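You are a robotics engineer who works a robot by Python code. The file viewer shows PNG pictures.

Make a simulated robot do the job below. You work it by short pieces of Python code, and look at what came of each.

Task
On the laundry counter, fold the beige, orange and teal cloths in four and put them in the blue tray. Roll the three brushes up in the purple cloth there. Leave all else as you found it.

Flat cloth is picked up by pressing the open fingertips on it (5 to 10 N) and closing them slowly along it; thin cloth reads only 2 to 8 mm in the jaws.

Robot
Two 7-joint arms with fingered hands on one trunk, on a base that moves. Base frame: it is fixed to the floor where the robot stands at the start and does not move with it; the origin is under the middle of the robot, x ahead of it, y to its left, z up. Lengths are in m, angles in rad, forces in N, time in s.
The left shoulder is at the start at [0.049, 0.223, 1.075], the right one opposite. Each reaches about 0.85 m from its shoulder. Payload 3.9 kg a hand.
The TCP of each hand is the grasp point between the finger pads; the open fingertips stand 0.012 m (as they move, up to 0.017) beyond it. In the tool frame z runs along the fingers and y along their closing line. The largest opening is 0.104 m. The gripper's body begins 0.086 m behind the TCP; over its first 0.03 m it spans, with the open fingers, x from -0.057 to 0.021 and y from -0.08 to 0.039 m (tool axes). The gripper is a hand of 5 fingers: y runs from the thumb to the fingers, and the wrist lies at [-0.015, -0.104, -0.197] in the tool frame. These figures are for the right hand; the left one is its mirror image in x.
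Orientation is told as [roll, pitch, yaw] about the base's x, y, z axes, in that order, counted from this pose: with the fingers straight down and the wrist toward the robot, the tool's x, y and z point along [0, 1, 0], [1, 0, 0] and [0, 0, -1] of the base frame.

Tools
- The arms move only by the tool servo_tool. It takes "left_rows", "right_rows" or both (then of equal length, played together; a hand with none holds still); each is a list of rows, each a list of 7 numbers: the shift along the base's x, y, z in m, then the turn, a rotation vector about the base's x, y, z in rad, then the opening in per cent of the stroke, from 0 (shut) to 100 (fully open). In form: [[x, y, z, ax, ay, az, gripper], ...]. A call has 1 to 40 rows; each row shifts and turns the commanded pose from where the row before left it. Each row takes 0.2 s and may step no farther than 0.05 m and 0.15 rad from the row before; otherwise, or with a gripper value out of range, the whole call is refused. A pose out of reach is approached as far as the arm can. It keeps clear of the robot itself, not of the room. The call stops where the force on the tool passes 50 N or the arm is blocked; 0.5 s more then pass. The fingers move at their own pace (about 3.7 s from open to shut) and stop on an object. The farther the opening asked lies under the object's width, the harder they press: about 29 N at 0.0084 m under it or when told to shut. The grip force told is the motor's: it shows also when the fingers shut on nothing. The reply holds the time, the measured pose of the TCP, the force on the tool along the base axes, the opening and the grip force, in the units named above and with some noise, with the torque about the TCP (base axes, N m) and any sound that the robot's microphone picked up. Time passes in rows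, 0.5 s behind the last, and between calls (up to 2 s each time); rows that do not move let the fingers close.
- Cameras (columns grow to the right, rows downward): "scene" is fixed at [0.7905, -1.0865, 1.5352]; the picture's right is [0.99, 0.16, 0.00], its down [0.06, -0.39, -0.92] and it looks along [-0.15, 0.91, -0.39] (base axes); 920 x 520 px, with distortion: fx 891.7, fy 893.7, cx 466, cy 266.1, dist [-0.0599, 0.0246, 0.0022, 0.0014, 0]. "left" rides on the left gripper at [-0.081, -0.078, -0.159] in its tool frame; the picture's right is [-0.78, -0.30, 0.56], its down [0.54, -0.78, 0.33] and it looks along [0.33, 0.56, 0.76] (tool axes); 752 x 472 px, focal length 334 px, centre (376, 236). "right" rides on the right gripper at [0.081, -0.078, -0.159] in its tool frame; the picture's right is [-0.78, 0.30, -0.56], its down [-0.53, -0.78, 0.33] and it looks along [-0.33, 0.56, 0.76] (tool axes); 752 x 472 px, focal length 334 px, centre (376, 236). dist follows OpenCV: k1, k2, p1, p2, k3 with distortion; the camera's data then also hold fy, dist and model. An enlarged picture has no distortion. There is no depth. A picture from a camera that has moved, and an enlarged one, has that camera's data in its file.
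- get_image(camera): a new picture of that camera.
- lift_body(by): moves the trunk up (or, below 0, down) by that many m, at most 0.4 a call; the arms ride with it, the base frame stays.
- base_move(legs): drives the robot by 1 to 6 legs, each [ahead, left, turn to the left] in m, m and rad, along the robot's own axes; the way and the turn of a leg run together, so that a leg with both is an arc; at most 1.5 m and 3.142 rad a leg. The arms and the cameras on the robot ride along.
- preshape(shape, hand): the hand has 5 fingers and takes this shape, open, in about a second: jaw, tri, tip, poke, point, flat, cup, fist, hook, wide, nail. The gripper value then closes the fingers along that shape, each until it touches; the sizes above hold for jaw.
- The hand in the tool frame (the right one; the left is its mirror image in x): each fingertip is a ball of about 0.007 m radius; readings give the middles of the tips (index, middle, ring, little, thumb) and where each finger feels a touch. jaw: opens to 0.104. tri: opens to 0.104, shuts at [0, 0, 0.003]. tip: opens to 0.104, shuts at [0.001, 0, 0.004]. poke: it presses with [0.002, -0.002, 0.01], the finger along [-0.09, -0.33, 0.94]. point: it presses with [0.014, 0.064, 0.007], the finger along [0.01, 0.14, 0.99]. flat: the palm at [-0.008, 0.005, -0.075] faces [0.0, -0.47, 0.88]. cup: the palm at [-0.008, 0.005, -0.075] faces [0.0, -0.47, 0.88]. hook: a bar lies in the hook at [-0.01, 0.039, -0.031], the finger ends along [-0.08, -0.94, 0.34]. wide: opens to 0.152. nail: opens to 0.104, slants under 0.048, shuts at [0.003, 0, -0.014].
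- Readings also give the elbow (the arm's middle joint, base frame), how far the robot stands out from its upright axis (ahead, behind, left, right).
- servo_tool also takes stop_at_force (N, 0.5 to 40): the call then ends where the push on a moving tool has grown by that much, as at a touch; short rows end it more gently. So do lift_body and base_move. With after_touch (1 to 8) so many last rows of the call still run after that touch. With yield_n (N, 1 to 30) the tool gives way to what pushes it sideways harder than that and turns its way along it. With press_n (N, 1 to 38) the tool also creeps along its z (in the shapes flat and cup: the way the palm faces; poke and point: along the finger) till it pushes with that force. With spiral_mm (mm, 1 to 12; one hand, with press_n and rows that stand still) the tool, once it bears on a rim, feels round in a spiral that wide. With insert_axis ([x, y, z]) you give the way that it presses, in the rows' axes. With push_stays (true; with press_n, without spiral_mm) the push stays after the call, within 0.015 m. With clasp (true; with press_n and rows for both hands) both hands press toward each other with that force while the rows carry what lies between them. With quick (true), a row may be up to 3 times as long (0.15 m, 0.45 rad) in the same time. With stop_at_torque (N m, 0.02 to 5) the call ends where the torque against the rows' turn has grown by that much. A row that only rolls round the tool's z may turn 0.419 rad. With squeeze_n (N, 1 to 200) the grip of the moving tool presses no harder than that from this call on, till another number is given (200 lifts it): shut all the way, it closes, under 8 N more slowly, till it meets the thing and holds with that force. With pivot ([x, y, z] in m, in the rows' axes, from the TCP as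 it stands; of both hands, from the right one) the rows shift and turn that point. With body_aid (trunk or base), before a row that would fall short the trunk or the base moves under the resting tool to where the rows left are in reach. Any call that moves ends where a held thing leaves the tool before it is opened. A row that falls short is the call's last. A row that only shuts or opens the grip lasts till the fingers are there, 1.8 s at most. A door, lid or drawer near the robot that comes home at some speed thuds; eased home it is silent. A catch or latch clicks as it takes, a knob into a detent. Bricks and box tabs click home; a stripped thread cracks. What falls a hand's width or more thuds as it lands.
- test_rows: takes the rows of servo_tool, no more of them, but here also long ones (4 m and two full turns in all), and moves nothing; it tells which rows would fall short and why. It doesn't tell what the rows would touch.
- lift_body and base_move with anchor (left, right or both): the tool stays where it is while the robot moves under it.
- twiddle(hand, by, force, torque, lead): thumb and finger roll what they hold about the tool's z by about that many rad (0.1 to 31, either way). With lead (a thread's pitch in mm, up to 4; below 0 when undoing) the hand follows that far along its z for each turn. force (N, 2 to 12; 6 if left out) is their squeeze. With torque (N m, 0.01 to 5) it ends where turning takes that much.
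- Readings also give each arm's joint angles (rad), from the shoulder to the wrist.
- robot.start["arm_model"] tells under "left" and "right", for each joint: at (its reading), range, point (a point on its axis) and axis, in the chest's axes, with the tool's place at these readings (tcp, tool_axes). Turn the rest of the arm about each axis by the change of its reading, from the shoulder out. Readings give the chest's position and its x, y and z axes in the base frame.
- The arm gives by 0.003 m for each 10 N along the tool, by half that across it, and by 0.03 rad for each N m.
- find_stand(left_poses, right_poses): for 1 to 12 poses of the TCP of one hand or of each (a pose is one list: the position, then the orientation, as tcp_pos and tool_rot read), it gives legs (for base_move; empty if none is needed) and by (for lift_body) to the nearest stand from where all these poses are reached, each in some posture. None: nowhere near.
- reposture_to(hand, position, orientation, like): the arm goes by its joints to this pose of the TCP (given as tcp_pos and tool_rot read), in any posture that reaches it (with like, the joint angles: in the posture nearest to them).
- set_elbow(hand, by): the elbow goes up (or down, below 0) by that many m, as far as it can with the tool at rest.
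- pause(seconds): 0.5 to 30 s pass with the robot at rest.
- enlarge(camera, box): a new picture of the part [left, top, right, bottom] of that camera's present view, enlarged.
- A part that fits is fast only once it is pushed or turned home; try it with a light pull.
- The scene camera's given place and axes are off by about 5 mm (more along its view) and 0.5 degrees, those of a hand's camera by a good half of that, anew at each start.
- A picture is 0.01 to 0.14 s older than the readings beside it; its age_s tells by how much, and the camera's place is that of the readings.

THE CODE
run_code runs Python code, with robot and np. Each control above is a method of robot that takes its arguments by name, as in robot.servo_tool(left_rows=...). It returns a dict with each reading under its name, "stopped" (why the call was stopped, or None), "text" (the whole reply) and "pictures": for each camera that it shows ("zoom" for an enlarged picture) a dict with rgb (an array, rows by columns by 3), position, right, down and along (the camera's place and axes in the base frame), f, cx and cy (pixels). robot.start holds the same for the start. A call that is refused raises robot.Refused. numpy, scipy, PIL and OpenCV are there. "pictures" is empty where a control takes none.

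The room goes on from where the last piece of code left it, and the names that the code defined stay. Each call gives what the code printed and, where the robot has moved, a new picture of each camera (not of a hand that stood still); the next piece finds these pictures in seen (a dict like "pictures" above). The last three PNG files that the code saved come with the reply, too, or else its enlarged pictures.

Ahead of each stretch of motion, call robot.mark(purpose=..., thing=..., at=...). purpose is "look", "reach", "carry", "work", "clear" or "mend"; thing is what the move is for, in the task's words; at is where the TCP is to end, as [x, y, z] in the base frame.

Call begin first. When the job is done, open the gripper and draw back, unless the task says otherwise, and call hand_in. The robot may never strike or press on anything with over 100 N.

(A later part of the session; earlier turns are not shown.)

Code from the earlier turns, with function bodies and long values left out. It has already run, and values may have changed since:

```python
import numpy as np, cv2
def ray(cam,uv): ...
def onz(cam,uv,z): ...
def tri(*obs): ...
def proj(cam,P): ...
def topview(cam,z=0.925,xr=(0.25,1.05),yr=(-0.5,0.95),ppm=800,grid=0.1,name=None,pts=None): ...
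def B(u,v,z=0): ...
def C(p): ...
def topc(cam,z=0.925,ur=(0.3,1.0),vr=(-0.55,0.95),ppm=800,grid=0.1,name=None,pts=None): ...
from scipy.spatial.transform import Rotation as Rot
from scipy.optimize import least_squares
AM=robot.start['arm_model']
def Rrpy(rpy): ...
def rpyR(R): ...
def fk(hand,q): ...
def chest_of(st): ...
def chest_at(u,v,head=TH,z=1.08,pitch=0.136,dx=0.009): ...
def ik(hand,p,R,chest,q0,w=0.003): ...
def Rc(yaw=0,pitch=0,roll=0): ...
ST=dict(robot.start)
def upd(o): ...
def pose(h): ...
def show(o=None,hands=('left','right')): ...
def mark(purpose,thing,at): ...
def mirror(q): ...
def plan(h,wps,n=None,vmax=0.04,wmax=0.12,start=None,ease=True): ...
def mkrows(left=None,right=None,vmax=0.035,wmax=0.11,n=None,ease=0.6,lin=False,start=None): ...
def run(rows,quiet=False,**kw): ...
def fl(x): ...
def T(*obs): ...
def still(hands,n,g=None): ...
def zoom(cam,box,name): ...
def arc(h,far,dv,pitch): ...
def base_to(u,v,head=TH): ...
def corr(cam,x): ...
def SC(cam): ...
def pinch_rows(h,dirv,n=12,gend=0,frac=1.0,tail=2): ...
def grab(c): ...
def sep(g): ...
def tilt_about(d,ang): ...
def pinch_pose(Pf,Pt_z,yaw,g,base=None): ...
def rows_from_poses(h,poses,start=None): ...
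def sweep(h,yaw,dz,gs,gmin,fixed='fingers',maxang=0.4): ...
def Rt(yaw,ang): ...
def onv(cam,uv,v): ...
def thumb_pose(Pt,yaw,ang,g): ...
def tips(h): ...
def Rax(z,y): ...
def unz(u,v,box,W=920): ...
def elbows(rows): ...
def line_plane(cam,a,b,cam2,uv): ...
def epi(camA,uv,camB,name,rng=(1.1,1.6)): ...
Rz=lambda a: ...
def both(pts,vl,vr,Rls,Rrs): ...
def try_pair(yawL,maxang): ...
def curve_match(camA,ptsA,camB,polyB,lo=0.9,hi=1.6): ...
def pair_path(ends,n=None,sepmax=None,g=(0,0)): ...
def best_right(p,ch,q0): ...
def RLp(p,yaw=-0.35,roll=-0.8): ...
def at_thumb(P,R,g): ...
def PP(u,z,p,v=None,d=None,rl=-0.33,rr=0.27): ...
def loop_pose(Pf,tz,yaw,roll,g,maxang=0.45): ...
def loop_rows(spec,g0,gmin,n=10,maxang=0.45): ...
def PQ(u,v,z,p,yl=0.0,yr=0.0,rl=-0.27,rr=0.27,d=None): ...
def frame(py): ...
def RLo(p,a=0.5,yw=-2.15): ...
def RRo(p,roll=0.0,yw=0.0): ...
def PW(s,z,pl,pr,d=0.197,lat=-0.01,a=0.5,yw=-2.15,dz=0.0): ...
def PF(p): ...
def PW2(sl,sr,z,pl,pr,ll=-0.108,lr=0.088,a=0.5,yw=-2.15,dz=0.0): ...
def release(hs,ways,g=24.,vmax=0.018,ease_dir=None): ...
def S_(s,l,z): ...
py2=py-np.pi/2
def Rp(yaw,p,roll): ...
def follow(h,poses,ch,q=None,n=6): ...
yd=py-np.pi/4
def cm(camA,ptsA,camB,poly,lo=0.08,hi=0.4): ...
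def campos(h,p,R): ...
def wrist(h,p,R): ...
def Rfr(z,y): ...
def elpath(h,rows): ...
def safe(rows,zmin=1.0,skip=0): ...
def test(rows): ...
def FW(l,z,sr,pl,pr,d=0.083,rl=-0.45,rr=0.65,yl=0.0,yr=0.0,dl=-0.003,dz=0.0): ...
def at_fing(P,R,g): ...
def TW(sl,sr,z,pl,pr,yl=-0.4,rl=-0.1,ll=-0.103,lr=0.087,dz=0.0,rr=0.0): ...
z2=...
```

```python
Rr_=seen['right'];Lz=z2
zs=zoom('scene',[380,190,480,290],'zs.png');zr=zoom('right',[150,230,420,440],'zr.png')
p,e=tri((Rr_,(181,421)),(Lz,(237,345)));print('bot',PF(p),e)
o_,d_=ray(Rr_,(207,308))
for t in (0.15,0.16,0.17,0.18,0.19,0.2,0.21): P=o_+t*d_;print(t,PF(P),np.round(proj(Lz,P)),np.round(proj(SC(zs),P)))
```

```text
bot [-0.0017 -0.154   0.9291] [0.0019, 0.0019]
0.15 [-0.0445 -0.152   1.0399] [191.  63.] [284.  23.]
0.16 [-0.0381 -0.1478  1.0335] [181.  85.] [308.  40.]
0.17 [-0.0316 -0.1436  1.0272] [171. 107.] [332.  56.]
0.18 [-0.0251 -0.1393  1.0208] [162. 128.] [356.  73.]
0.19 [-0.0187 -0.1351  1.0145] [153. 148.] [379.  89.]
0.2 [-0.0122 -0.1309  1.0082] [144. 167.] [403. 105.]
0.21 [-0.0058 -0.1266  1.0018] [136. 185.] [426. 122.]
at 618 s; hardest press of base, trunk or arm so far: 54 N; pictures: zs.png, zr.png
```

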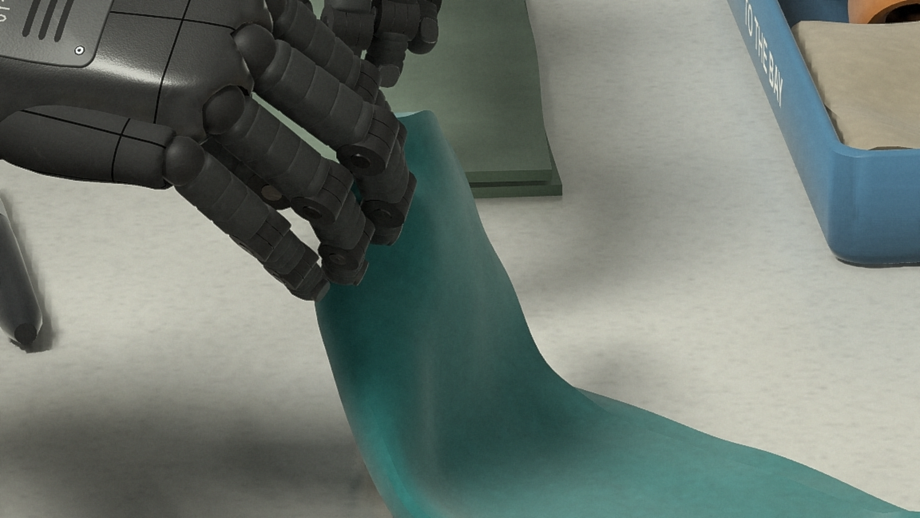

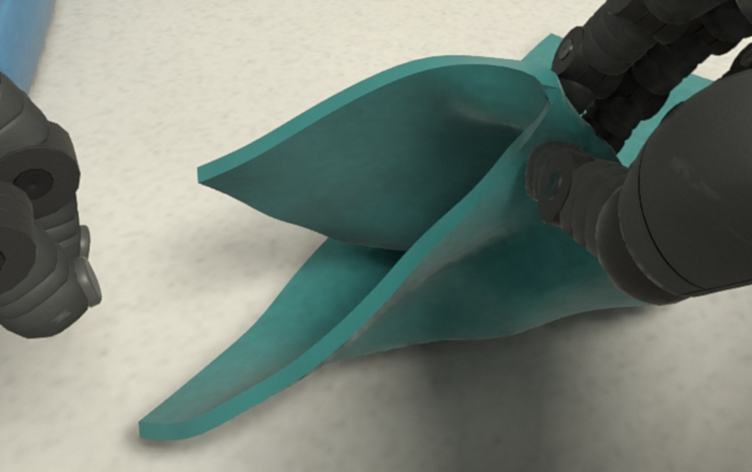

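```python
def way(RLg):
    return [at_fing(S_(-0.018,-0.145,1.048),Rp(py2-0.3,-0.68,-0.28),92),at_fing(S_(-0.024,-0.108,1.04),RLg,100),at_thumb(S_(-0.04,-0.168,0.926),RLg,100),at_thumb(S_(-0.041,-0.126,0.923),RLg,98)]
def elpath_q(h,rows,q):
    ch=chest_of(ST);p,R=pose(h);out=[]
    for r in rows[h+'_rows']:
        p=p+np.array(r[:3]);R=Rot.from_rotvec(r[3:6]).as_matrix()@R
        q,e,el=ik(h,p,R,ch,q);out.append(C(el))
    return np.array(out),q
def q_elbow(h,zt):
    "posture at the present pose with the elbow at height zt"
    ch=chest_of(ST);p,R=pose(h);cp,cR=ch;pl=cR.T@(p-cp);Rl=cR.T@R;q=np.array(ST[h+'_joint angles']);rg=np.array(AM[h]['range']);z0=C(ST[h+'_elbow'])[2]
    for zz in np.linspace(z0,zt,8)[1:]:
        q0=np.clip(q,rg[:,0]+0.02,rg[:,1]-0.02)
        def f(q):
            a,b,pts=fk(h,q);return np.r_[a-pl,0.2*Rot.from_matrix(b@Rl.T).as_rotvec(),0.3*((cR@pts[3]+cp)[2]-zz),0.001*(q-q0)]
        q=least_squares(f,q0,bounds=(rg[:,0]+0.01,rg[:,1]-0.01)).x
    return q
for zt in (1.10,1.16,1.22,1.27):
    q=q_elbow('left',zt);print(zt,np.round(q,2))
    for nm,R_ in (('a',Rfr((-0.40,0.70,-0.60),(0.06,0.67,0.74))),('b',Rfr((-0.33,0.68,-0.66),(0.06,0.71,0.70))),('c',Rfr((-0.3,0.68,-0.67),(-0.05,0.69,0.72)))):
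        E,q2=elpath_q('left',mkrows(left=way(R_),vmax=0.018,wmax=0.08),q);print('   ',nm,round(E[:,2].min(),3),np.round(q2,2))
```

```text
1.1 [ 1.48  0.87 -1.47  1.92  2.25 -0.53 -0.64]
    a 1.031 [ 1.26  0.6  -1.51  1.82  2.24  0.07 -0.7 ]
    b 1.08 [ 1.54  0.57 -1.83  1.86  2.35  0.28 -0.63]
    c 1.08 [ 1.52  0.57 -1.79  1.86  2.3   0.23 -0.7 ]
1.16 [ 1.77  0.85 -1.85  1.92  2.71 -0.4  -1.01]
    a 1.021 [ 1.22  0.59 -1.45  1.82  2.72  0.05 -1.21]
    b 1.065 [ 1.4   0.59 -1.64  1.86  2.72  0.2  -1.1 ]
    c 1.066 [ 1.4   0.58 -1.64  1.86  2.69  0.16 -1.18]
1.22 [ 1.89  0.82 -1.98  1.93  2.85 -0.36 -1.1 ]
    a 1.021 [ 1.21  0.59 -1.45  1.82  2.75  0.05 -1.23]
    b 1.062 [ 1.39  0.59 -1.63  1.86  2.75  0.2  -1.14]
    c 1.064 [ 1.39  0.58 -1.63  1.86  2.73  0.15 -1.23]
1.27 [ 1.96  0.81 -2.03  1.95  2.85 -0.34 -1.07]
    a 1.021 [ 1.21  0.59 -1.45  1.82  2.75  0.05 -1.23]
    b 1.062 [ 1.39  0.59 -1.63  1.86  2.75  0.2  -1.14]
    c 1.064 [ 1.39  0.58 -1.63  1.86  2.73  0.15 -1.23]
at 618 s; hardest press of base, trunk or arm so far: 54 N; pictures: none, as the robot has not moved
```

```python
RLg=Rfr((-0.33,0.68,-0.66),(0.06,0.71,0.70))
Lw=way(RLg)
print([round(np.linalg.norm(campos('left',*w[:2])-campos('right',*pose('right'))),3) for w in Lw],[np.round(C(wrist('left',*w[:2])),3).tolist() for w in Lw])
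rows=mkrows(left=Lw,vmax=0.016,wmax=0.08)
if safe(rows,1.07):
    mark('reach','teal cloth',Lw[-1][0]);o=run(rows)
    print([PF(B(*t)).tolist() for t in tips('left')])
    zr=zoom('right',[100,190,420,460],'zr.png');z2=zoom('left',[290,150,560,430],'z2.png')
```

```text
[np.float64(0.215), np.float64(0.157), np.float64(0.152), np.float64(0.133)] [[0.512, 0.461, 1.095], [0.454, 0.414, 1.054], [0.463, 0.389, 1.022], [0.489, 0.357, 1.018]]
13 rows: every row is in reach
left_rows lowest elbow 1.076 end [0.4  0.63 1.11]
t 621.8 stopped: None []
left uvz [0.5655 0.1542 0.9653] rpy [-0.4  -0.78 -0.78] F [-1.2 -0.6  0.6] w 0.0966 g 0.0 elb [0.4  0.63 1.12] q [ 1.62  0.55 -1.92  1.86  2.25  0.33 -0.48]
  >> left joints allow a turn about the tool's z of: [0.0, -0.524] | hardest press of base, trunk or arm so far: 54 N | stops so far: 3
[[-0.039, -0.0454, 1.0047], [-0.0237, -0.0403, 0.9995], [-0.0054, -0.0397, 0.9991], [0.0144, -0.0511, 1.0057], [-0.0403, -0.1273, 0.9235]]
at 622 s; hardest press of base, trunk or arm so far: 54 N; pictures: scene, left, zr.png, z2.png
```

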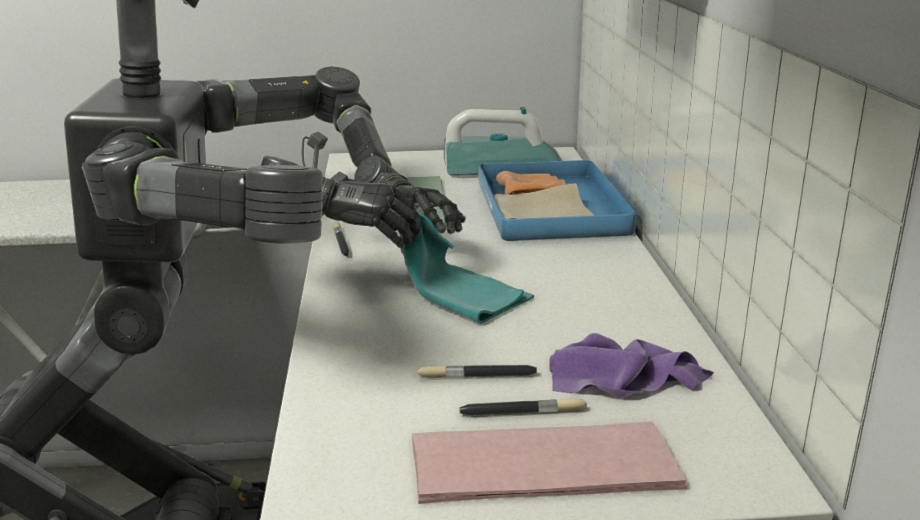

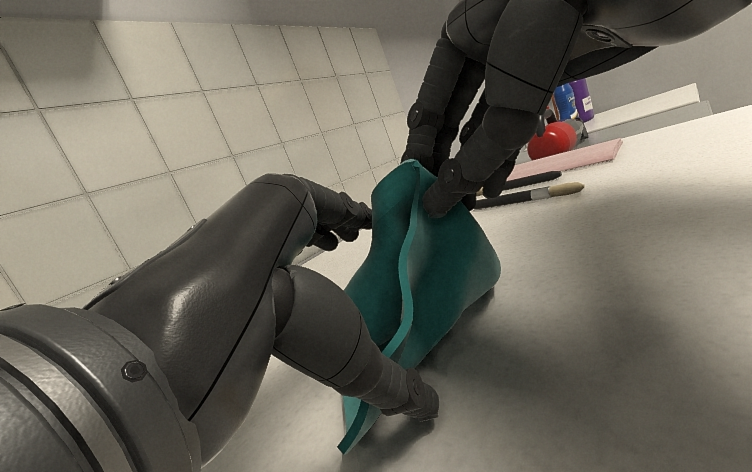

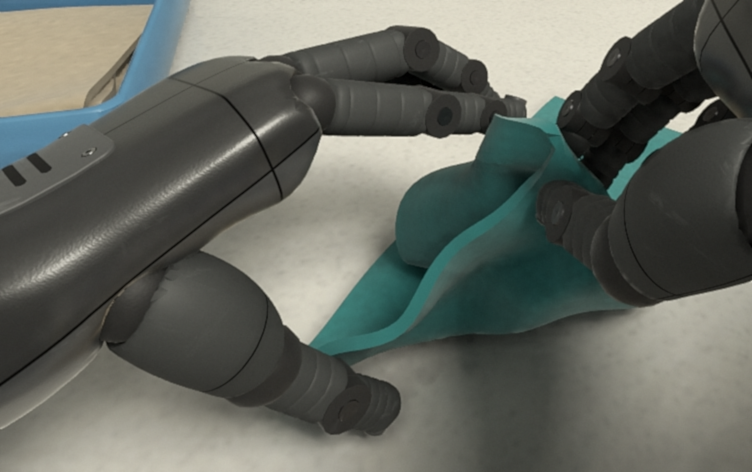

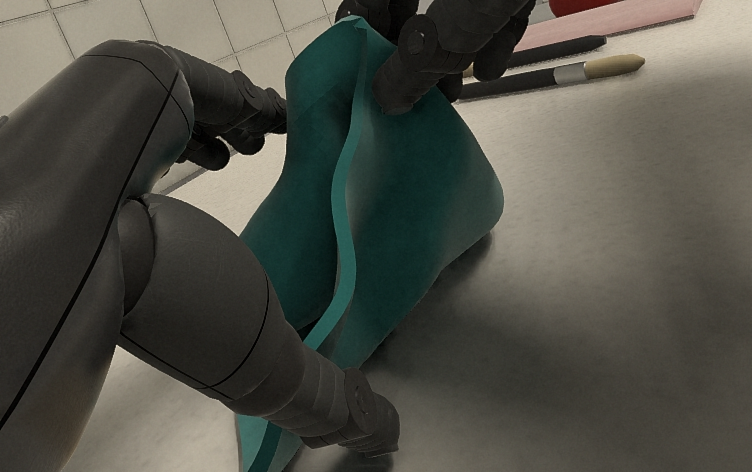

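```python
zs=zoom('scene',[385,185,495,295],'zs.png')
```

```text
at 622 s; hardest press of base, trunk or arm so far: 54 N; pictures: zs.png
```

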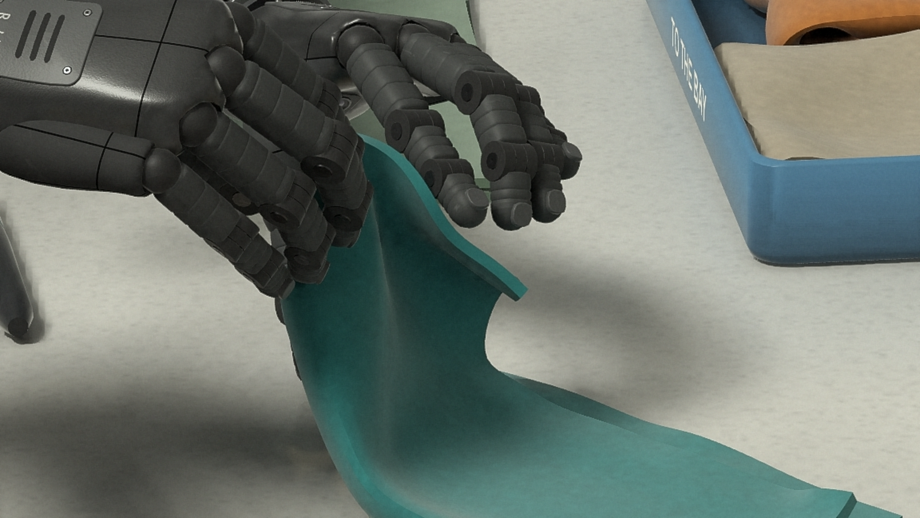

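```python
Lw=[at_thumb(S_(-0.04,-0.165,0.926),RLg,98),at_thumb(S_(-0.025,-0.20,0.95),Rp(py2-0.15,-0.68,-0.28),95),(S_(0.01,-0.17,1.025),Rp(-1.3,-0.45,-0.15),90)]
pr,Rr=pose('right')
Rw=[(pr,Rr,0),(S_(-0.084,-0.084,1.005),Rp(py2+0.28,-0.4,0.55),0),(S_(-0.086,-0.093,0.995),Rp(py2+0.42,-0.36,0.42),0)]
rows=mkrows(left=Lw,right=Rw,vmax=0.02,wmax=0.09)
if safe(rows,1.07):
    mark('mend','teal cloth',Lw[-1][0]);o=run(rows)
    zs=zoom('scene',[375,185,495,305],'zs.png')
```

```text
10 rows: every row is in reach
left_rows lowest elbow 1.122 end [0.37 0.68 1.16]
right_rows lowest elbow 1.156 end [ 0.36 -0.19  1.16]
t 624.8 stopped: None []
left uvz [0.5473 0.2479 1.0251] rpy [-0.15 -0.45 -1.3 ] F [-1.2 -0.9  0.2] w 0.0928 g 0.0 elb [0.37 0.68 1.14] q [ 1.67  0.74 -1.54  1.77  2.23 -0.64 -0.56]
right uvz [0.5223 0.1271 0.9963] rpy [ 0.42 -0.36 -0.45] F [-0.5  0.8  0.1] w 0.0056 g 16.2 elb [ 0.36 -0.18  1.18] q [ 1.87  0.77 -1.85  2.5   0.52 -1.67  2.3 ]
  >> left joints allow a turn about the tool's z of: [2.618, -0.349] | right joints allow a turn about the tool's z of: [0.873, 0.0] | hardest press of base, trunk or arm so far: 54 N | stops so far: 3
at 625 s; hardest press of base, trunk or arm so far: 54 N; pictures: scene, right, left, zs.png
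```

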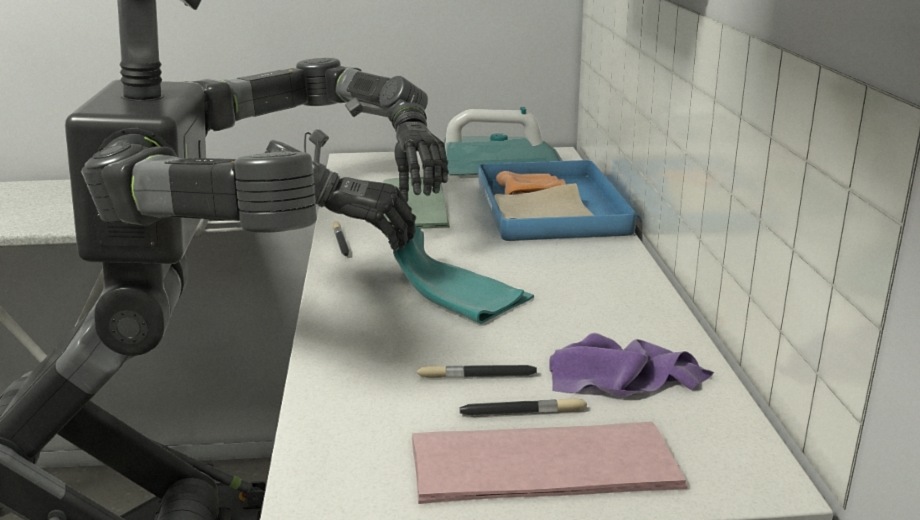

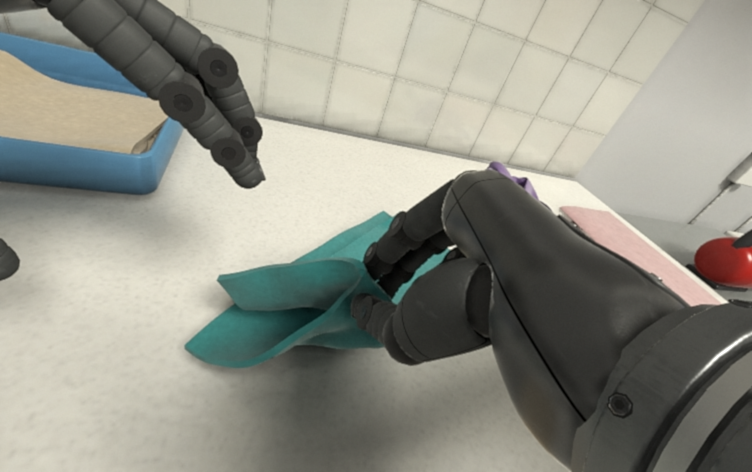

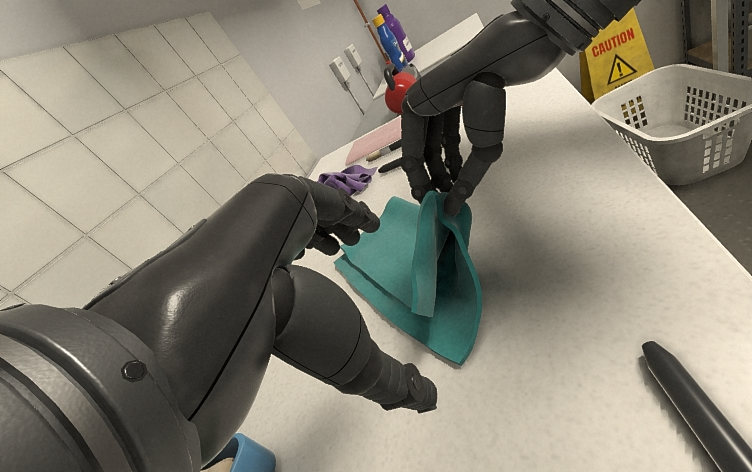

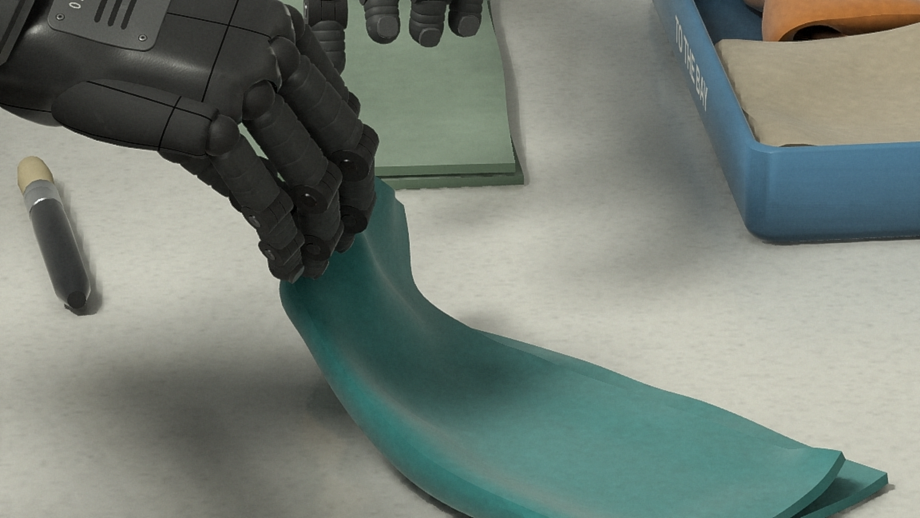

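```python
Rr_=seen['right'];Lc=seen['left'];S=SC(zs)
zl=zoom('left',[370,170,530,380],'zl.png');zr=zoom('right',[160,220,420,400],'zr.png')
p,e=tri((Rr_,(218,277)),(S,(403,206)));print('top',PF(p),e,proj(Lc,p))
p,e=tri((Rr_,(186,347)),(Lc,(461,364)));print('bot',PF(p),e)
```

```text
top [-0.0025 -0.1333  0.9653] [0.0023, 0.0023] [412.27612365 312.26700383]
bot [-0.0038 -0.1576  0.9171] [0.0013, 0.0013]
at 625 s; hardest press of base, trunk or arm so far: 54 N; pictures: zl.png, zr.png
```

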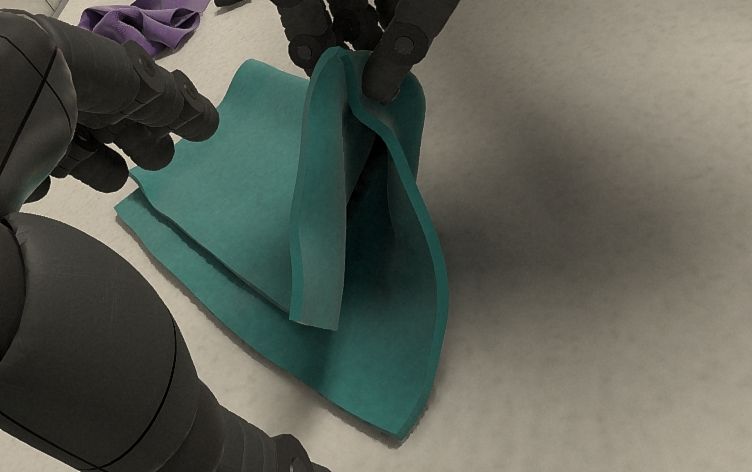

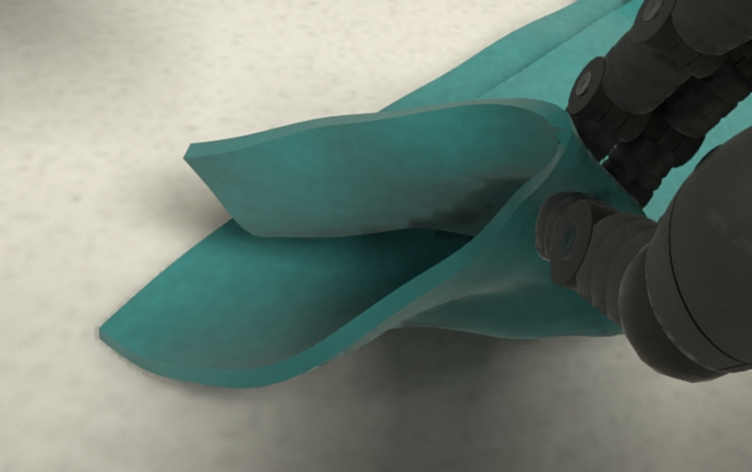

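```python
np.set_printoptions(suppress=True)
print(cm(zr,[(150,365),(200,375),(260,378),(320,355),(380,308),(440,272),(490,230),(530,185)],zl,[(399,437),(420,400),(437,350),(443,290),(430,235),(410,185),(392,140),(362,108),(348,65)]))
print(cm(zr,[(190,153),(260,140),(330,122),(410,112),(500,102),(545,112)],zl,[(293,320),(297,280),(293,230),(300,160),(308,95),(328,55),(345,55)]))
print([PF(B(*t)).tolist() for t in tips('right')])
```

```text
[[-0.014 -0.152  0.912  0.149]
 [-0.043 -0.158  0.949  0.141]
 [-0.01  -0.112  0.854  0.057]
 [-0.059 -0.14   0.955  0.496]
 [-0.065 -0.131  0.971  0.132]
 [-0.071 -0.122  0.982  0.381]
 [-0.074 -0.111  0.989  0.311]
 [-0.077 -0.106  1.003  0.467]]
[[-0.007 -0.136  0.973  0.077]
 [-0.019 -0.127  0.981  0.28 ]
 [-0.034 -0.121  0.996  0.24 ]
 [-0.049 -0.114  1.007  0.206]
 [-0.069 -0.113  1.025  8.107]
 [-0.073 -0.102  1.019  9.593]]
[[-0.0757, -0.0889, 0.9978], [-0.0882, -0.0806, 0.9909], [-0.1057, -0.0768, 0.986], [-0.1239, -0.0697, 0.9922], [-0.0886, -0.0996, 0.9931]]
at 625 s; hardest press of base, trunk or arm so far: 54 N; pictures: none, as the robot has not moved
```

```python
for nm,R_ in (('d',Rfr((-0.25,0.70,-0.67),(0.16,0.70,0.69))),('e',Rfr((-0.28,0.68,-0.68),(0.12,0.72,0.68))),('b',Rfr((-0.33,0.68,-0.66),(0.06,0.71,0.70)))):
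    Lw=[at_fing(S_(-0.016,-0.10,1.045),Rp(py2-0.25,-0.62,-0.25),100),at_thumb(S_(-0.042,-0.174,0.927),R_,100)]
    rows=mkrows(left=Lw,vmax=0.016,wmax=0.08)
    E=elpath('left',mkrows(left=Lw+[at_thumb(S_(-0.042,-0.126,0.923),R_,100)],vmax=0.016,wmax=0.08));print(nm,E[:,2].min())
    if E[:,2].min()>1.06 and safe(rows,1.06):
        RLg=R_;mark('reach','teal cloth',Lw[-1][0]);o=run(rows)
        print([PF(B(*t)).tolist() for t in tips('left')])
        zr=zoom('right',[60,170,420,470],'zr.png');break
```

```text
d 1.1123634963341156
10 rows: every row is in reach
left_rows lowest elbow 1.113 end [0.39 0.65 1.16]
t 627.5 stopped: None []
left uvz [0.5378 0.1935 0.969 ] rpy [-0.41 -0.75 -0.65] F [-0.9 -0.7  0.7] w 0.0996 g 0.0 elb [0.39 0.64 1.18] q [ 1.86  0.58 -2.22  2.09  2.42  0.63 -0.48]
  >> left joints allow a turn about the tool's z of: [0.349, -0.349] | hardest press of base, trunk or arm so far: 54 N | stops so far: 3
[[-0.0291, -0.0915, 1.0083], [-0.0137, -0.0892, 1.0024], [0.0041, -0.0904, 1.0011], [0.023, -0.1049, 1.0086], [-0.041, -0.1758, 0.9276]]
at 628 s; hardest press of base, trunk or arm so far: 54 N; pictures: scene, left, zr.png
```

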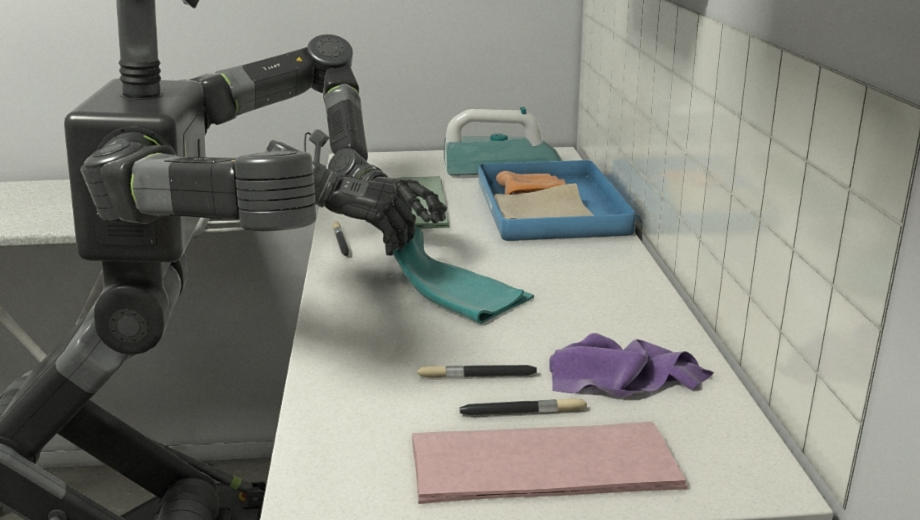

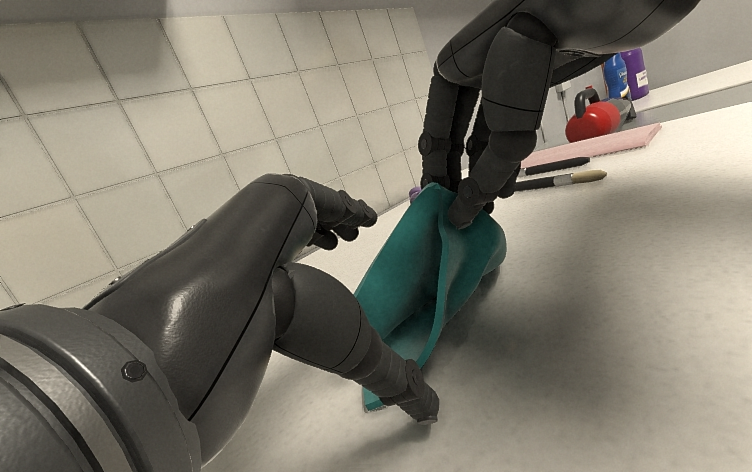

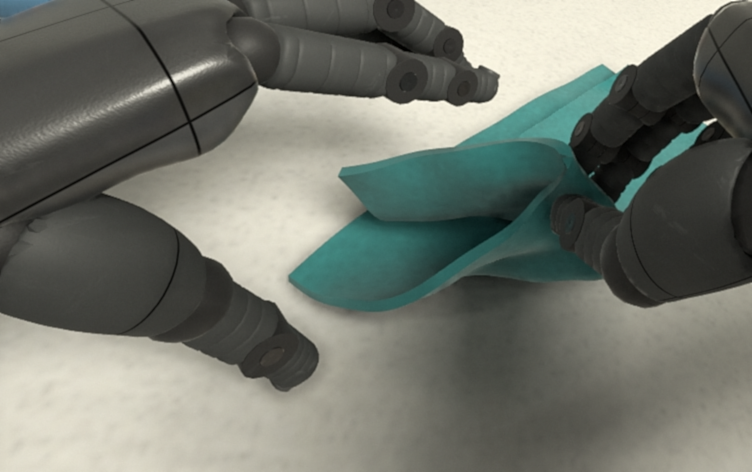

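```python
Lw=[at_thumb(S_(-0.045,-0.162,0.923),RLg,82)]
Rw=[(S_(-0.084,-0.083,1.008),Rp(py2+0.33,-0.38,0.5),0)]
rows=mkrows(left=Lw,right=Rw,n=5)
if safe(rows,1.06):
    mark('reach','teal cloth',Lw[-1][0]);o=run(rows)
    print([PF(B(*t)).tolist() for t in tips('left')])
    zr=zoom('right',[100,190,420,460],'zr.png');zl=zoom('left',[300,160,540,440],'zl.png')
```

```text
5 rows: every row is in reach
left_rows lowest elbow 1.176 end [0.4  0.63 1.18]
right_rows lowest elbow 1.177 end [ 0.36 -0.19  1.18]
t 629.0 stopped: None []
left uvz [0.5381 0.1852 0.9598] rpy [-0.41 -0.76 -0.65] F [-0.9 -0.4  0.8] w 0.088 g 1.4 elb [0.4  0.63 1.18] q [ 1.82  0.55 -2.21  2.07  2.4   0.65 -0.48]
right uvz [0.5308 0.1201 1.0077] rpy [ 0.5  -0.38 -0.55] F [-0.8  0.6 -0.3] w 0.0056 g 15.8 elb [ 0.36 -0.19  1.18] q [ 1.84  0.77 -1.84  2.5   0.47 -1.71  2.36]
  >> left joints allow a turn about the tool's z of: [0.349, -0.349] | right joints allow a turn about the tool's z of: [0.698, 0.0] | hardest press of base, trunk or arm so far: 54 N | stops so far: 3
[[-0.0357, -0.0899, 0.9923], [-0.019, -0.089, 0.9902], [-0.0039, -0.0924, 0.9852], [0.0151, -0.1006, 0.9897], [-0.0457, -0.1592, 0.925]]
at 630 s; hardest press of base, trunk or arm so far: 54 N; pictures: scene, right, left, zr.png, zl.png
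```

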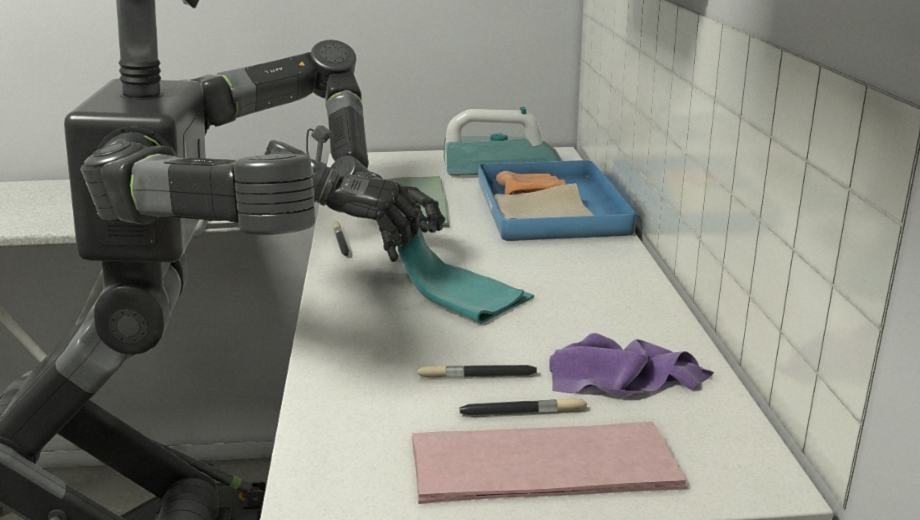

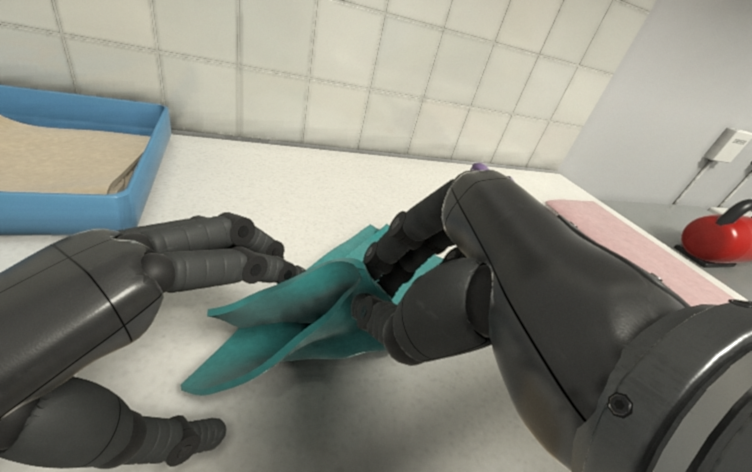

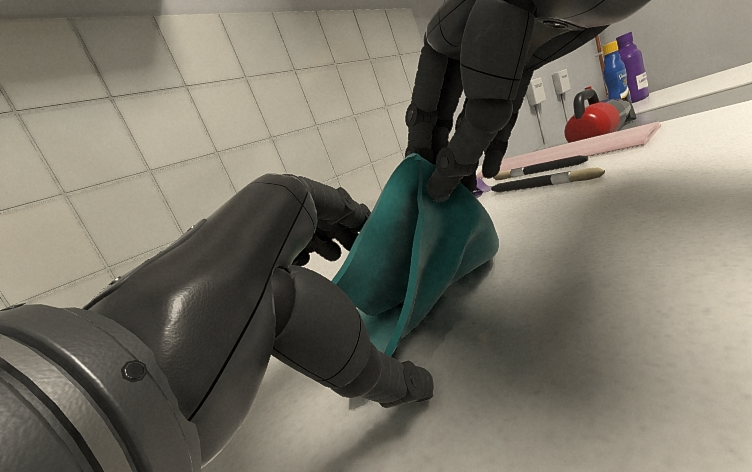

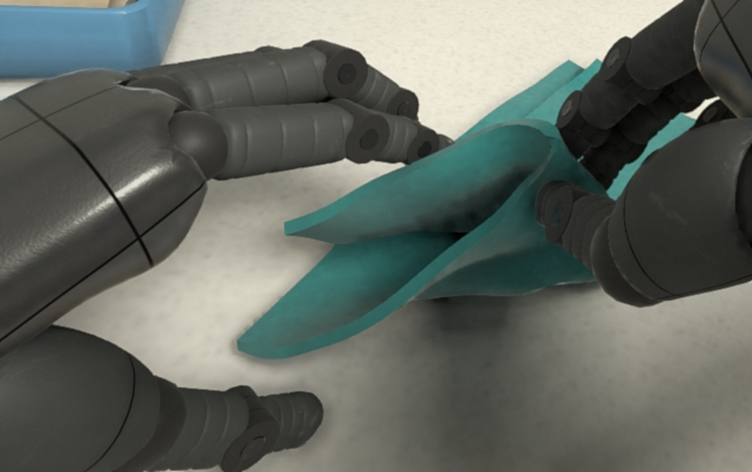

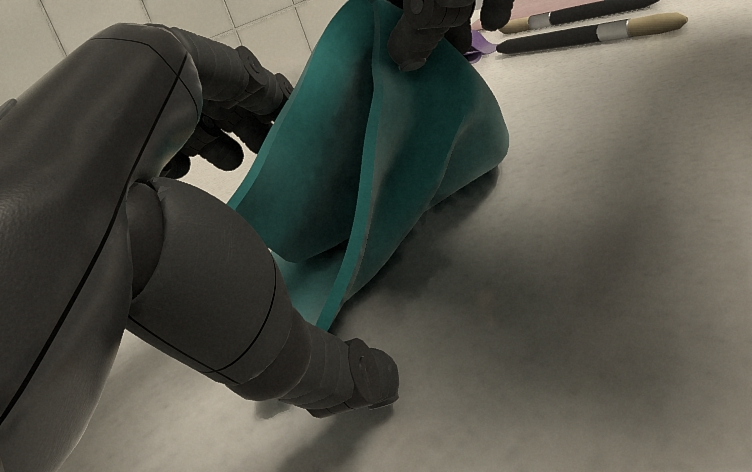

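```python
print(cm(zl,[(325,325),(345,280),(360,230),(368,170),(376,100)],zr,[(238,346),(270,352),(320,340),(370,318),(415,287),(460,245),(510,195),(545,155)]))
for zz in (0.92,0.925,0.93): print('bot',PF(onz(zr,(238,346),zz)))
for zz in (0.96,0.97,0.98): print('top',PF(onz(zr,(286,228),zz)))
print(cm(zl,[(232,208),(255,170),(275,130)],zr,[(286,228),(330,210),(370,183),(420,165),(460,143),(510,124)]))
```

```text
[[-0.029 -0.13   0.924  0.212]
 [-0.011 -0.008  0.872  0.034]
 [-0.049 -0.111  0.947  7.637]
 [-0.062 -0.125  0.973 10.749]
 [-0.074 -0.138  0.998 13.248]]
bot [-0.0049 -0.1549  0.92  ]
bot [-0.0078 -0.1562  0.925 ]
bot [-0.0106 -0.1575  0.93  ]
top [-0.0009 -0.1296  0.96  ]
top [-0.0082 -0.1342  0.97  ]
top [-0.0154 -0.1387  0.98  ]
[[-0.015 -0.13   0.976  0.238]
 [-0.019 -0.106  0.98   0.09 ]
 [-0.031 -0.1    0.991  0.226]]
at 630 s; hardest press of base, trunk or arm so far: 54 N; pictures: none, as the robot has not moved
```

```python
Lw=[at_thumb(S_(-0.048,-0.14,0.9222),RLg,82),at_thumb(S_(-0.047,-0.121,0.9225),RLg,80)]
rows=mkrows(left=Lw,vmax=0.011)
if safe(rows,1.06):
    mark('reach','teal cloth',Lw[-1][0]);o=run(rows)
    print([PF(B(*t)).tolist() for t in tips('left')])
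    zr=zoom('right',[100,190,420,460],'zr.png');zl=zoom('left',[290,160,540,460],'zl.png')
```

```text
5 rows: every row is in reach
left_rows lowest elbow 1.173 end [0.42 0.6  1.17]
t 631.2 stopped: None []
left uvz [0.5627 0.1536 0.9571] rpy [-0.4  -0.76 -0.66] F [-1.1 -0.5  0.7] w 0.0836 g 0.1 elb [0.41 0.6  1.17] q [ 1.8   0.44 -2.17  1.94  2.44  0.62 -0.47]
  >> left joints allow a turn about the tool's z of: [0.349, -0.349] | hardest press of base, trunk or arm so far: 54 N | stops so far: 3
[[-0.0376, -0.0509, 0.9903], [-0.0215, -0.0488, 0.9851], [-0.0048, -0.0523, 0.9828], [0.0134, -0.0618, 0.9889], [-0.047, -0.1209, 0.9218]]
at 632 s; hardest press of base, trunk or arm so far: 54 N; pictures: scene, left, zr.png, zl.png
```

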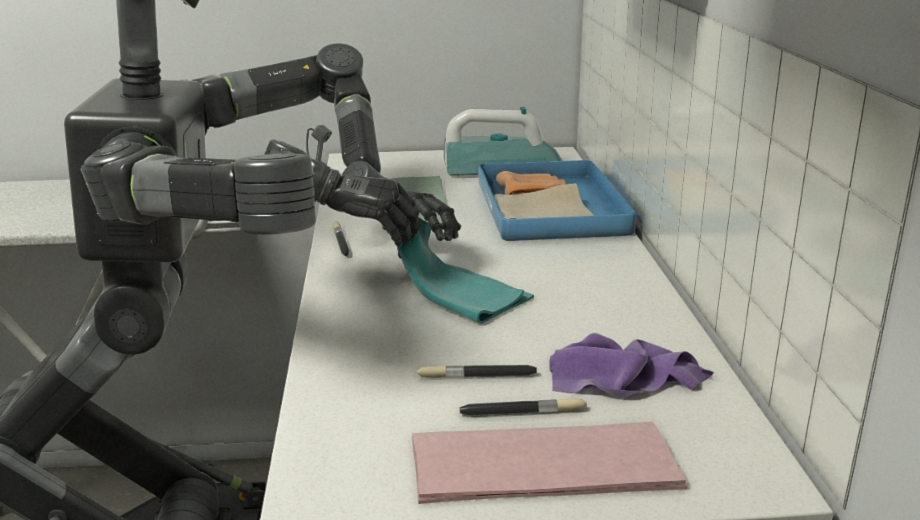

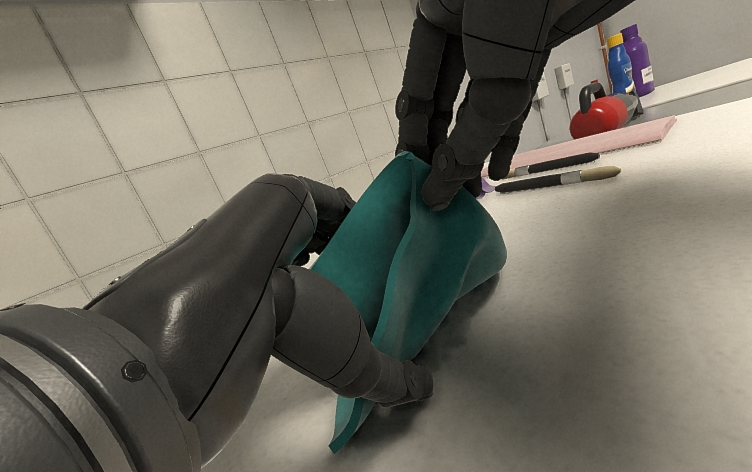

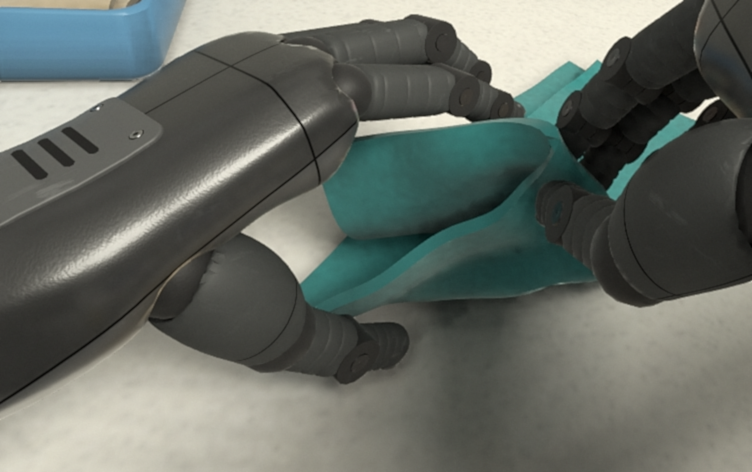

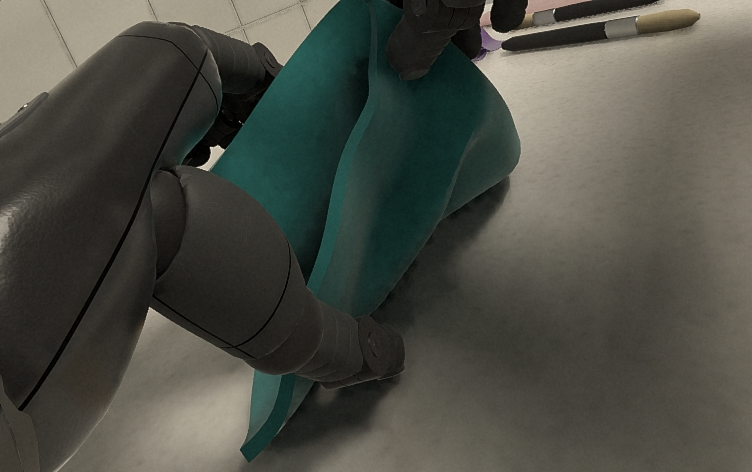

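```python
zs=zoom('scene',[385,185,485,285],'zs.png')
```

```text
at 632 s; hardest press of base, trunk or arm so far: 54 N; pictures: zs.png
```

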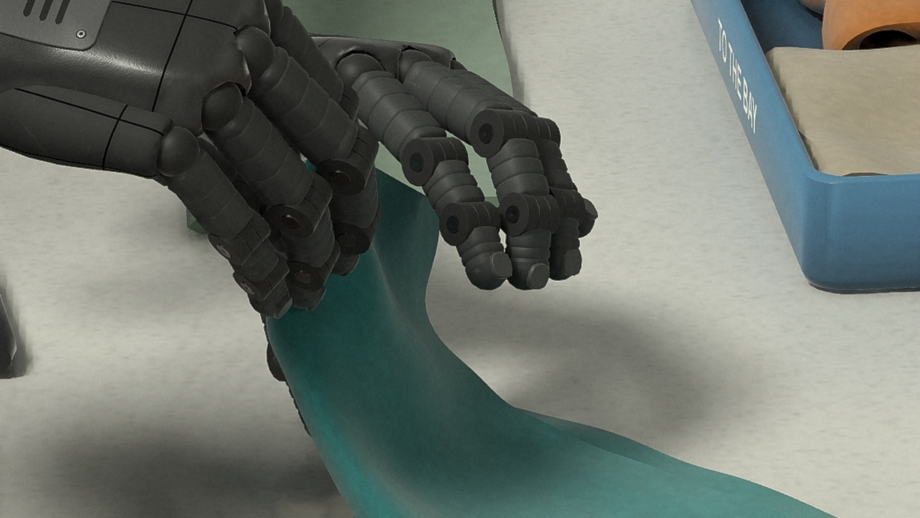

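```python
gs=np.linspace(80,0,17)[1:]
Tw=np.array([[-0.047,-0.121,0.9225],[-0.037,-0.124,0.924],[-0.029,-0.125,0.931],[-0.026,-0.123,0.940],[-0.025,-0.119,0.952]]);gk=[80,65,45,28,8]
poses=[]
for g in gs:
    t=[np.interp(-g,[-x for x in gk],Tw[:,k]) for k in range(3)]
    p,R,_=at_thumb(S_(*t),RLg,max(g,8));poses.append((p,R,g))
rows=rows_from_poses('left',poses+[poses[-1]]*2)
if safe(rows,1.08):
    mark('work','teal cloth',poses[-1][0]);o=run(rows,squeeze_n=15)
    print([PF(B(*t)).tolist() for t in tips('left')],np.linalg.norm(pose('left')[0]-pose('right')[0]))
    zr=zoom('right',[120,200,420,430],'zr.png');z2=zoom('left',[290,170,530,400],'z2.png')
```

```text
18 rows: every row is in reach
left_rows lowest elbow 1.166 end [0.4  0.63 1.17]
t 636.5 stopped: None []
left uvz [0.5593 0.183  0.9613] rpy [-0.41 -0.75 -0.65] F [-1.2 -0.9  0.6] w 0.0056 g 14.5 elb [0.4  0.63 1.17] q [ 1.81  0.54 -2.18  1.99  2.4   0.58 -0.45]
  >> left_mean force: [-0.73, -0.97, 0.64] | right_mean force: [-0.93, 0.87, -0.24] | left joints allow a turn about the tool's z of: [0.349, -0.349] | hardest press of base, trunk or arm so far: 54 N | stops so far: 3
[[-0.0267, -0.1046, 0.9667], [-0.0113, -0.1046, 0.961], [0.0039, -0.1075, 0.955], [0.0225, -0.114, 0.9614], [-0.0252, -0.1176, 0.9537]] 0.08316874412902958
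at 637 s; hardest press of base, trunk or arm so far: 54 N; pictures: scene, left, zr.png, z2.png
```

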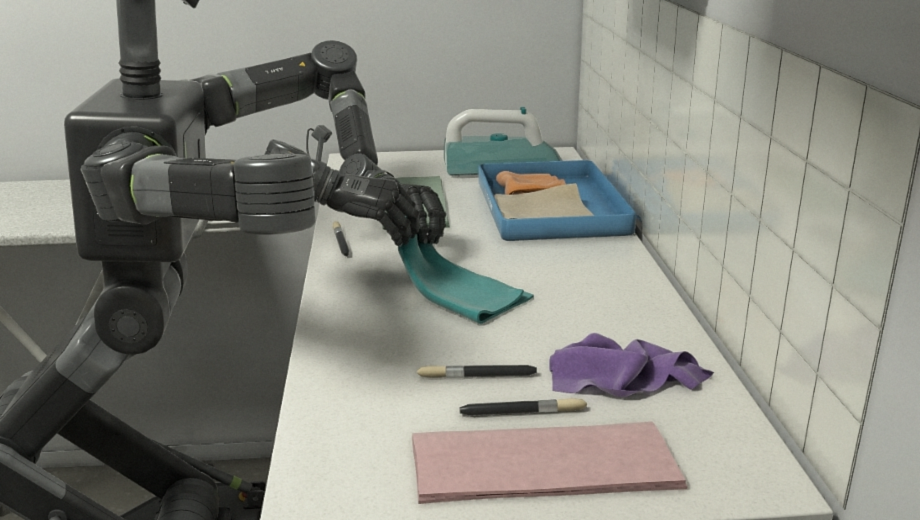

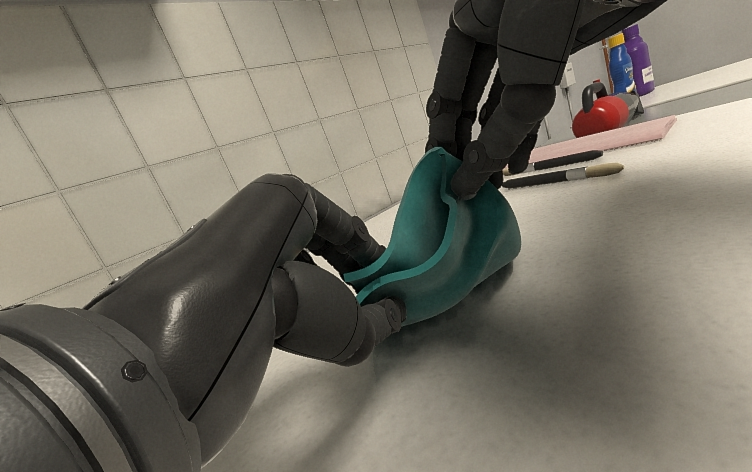

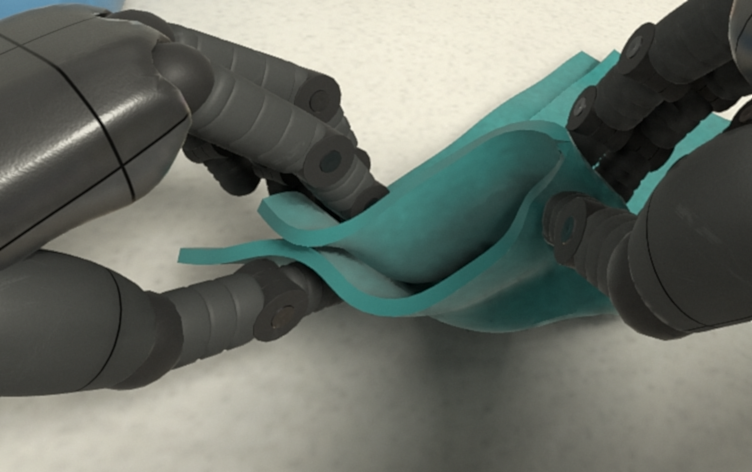

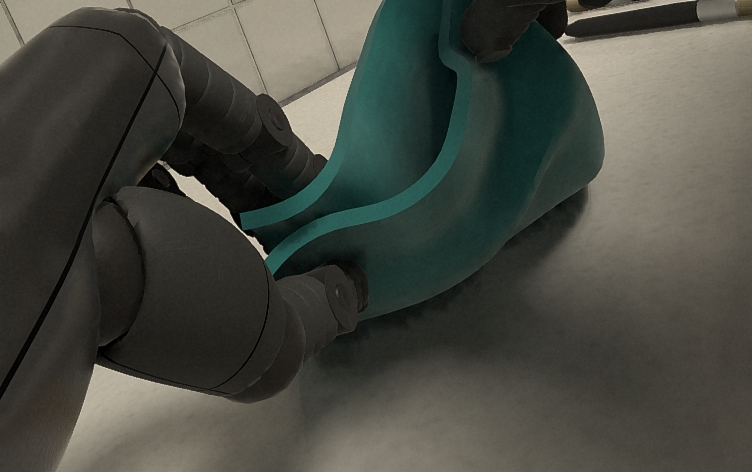

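```python
zs=zoom('scene',[440,260,560,340],'zs.png');S=SC(zs);sc=SC(seen['scene'])
a=PF(onz(sc,(534,295),0.914));b=PF(onz(sc,(478,318),0.921));print(a,b)
se=b[0]+0.021
ends=[FW(-0.068,1.004,-0.088,-0.62,-0.33,d=0.079,yr=0.18,dl=-0.01,dz=0.016,rr=0.58,rl=-0.42),FW(-0.03,1.014,(se-0.088)/2,-0.45,-0.25,d=0.081,yr=0.08,dz=0.005,rr=0.63,rl=-0.42),FW(0.012,1.008,se+0.003,-0.27,-0.08,d=0.081,rl=-0.42),FW(0.047,0.987,se,-0.18,0.05,rr=0.62,d=0.081,rl=-0.4)]
Lw,Rw=pair_path(ends)
rows=mkrows(left=Lw,right=Rw,vmax=0.016,wmax=0.08)
if safe(rows,1.08):
    mark('work','teal cloth',Rw[-1][0]);o=run(rows)
    z=zoom('scene',[400,210,580,340],'z1.png')
```

```text
[0.0187 0.1029 0.914 ] [-0.1134  0.1028  0.921 ]
14 rows: every row is in reach
left_rows lowest elbow 1.137 end [0.44 0.45 1.17]
right_rows lowest elbow 1.156 end [ 0.29 -0.25  1.16]
t 640.5 stopped: None []
left uvz [0.6685 0.0691 0.9871] rpy [-0.4  -0.18 -0.87] F [-1.1 -1.3  0.2] w 0.0004 g 15.0 elb [0.44 0.45 1.16] q [ 1.72 -0.01 -1.71  0.88  2.22 -0.7  -0.14]
right uvz [0.609  0.0157 0.9863] rpy [ 0.62  0.05 -0.87] F [-0.5  0.8 -0.1] w 0.0056 g 16.1 elb [ 0.29 -0.25  1.16] q [ 1.79  1.07 -1.71  2.16  0.81 -1.31  2.31]
  >> left joints allow a turn about the tool's z of: [0.349, -1.222] | right joints allow a turn about the tool's z of: [1.222, -1.571] | hardest press of base, trunk or arm so far: 54 N | stops so far: 3
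at 641 s; hardest press of base, trunk or arm so far: 54 N; pictures: scene, right, left, zs.png, z1.png
```

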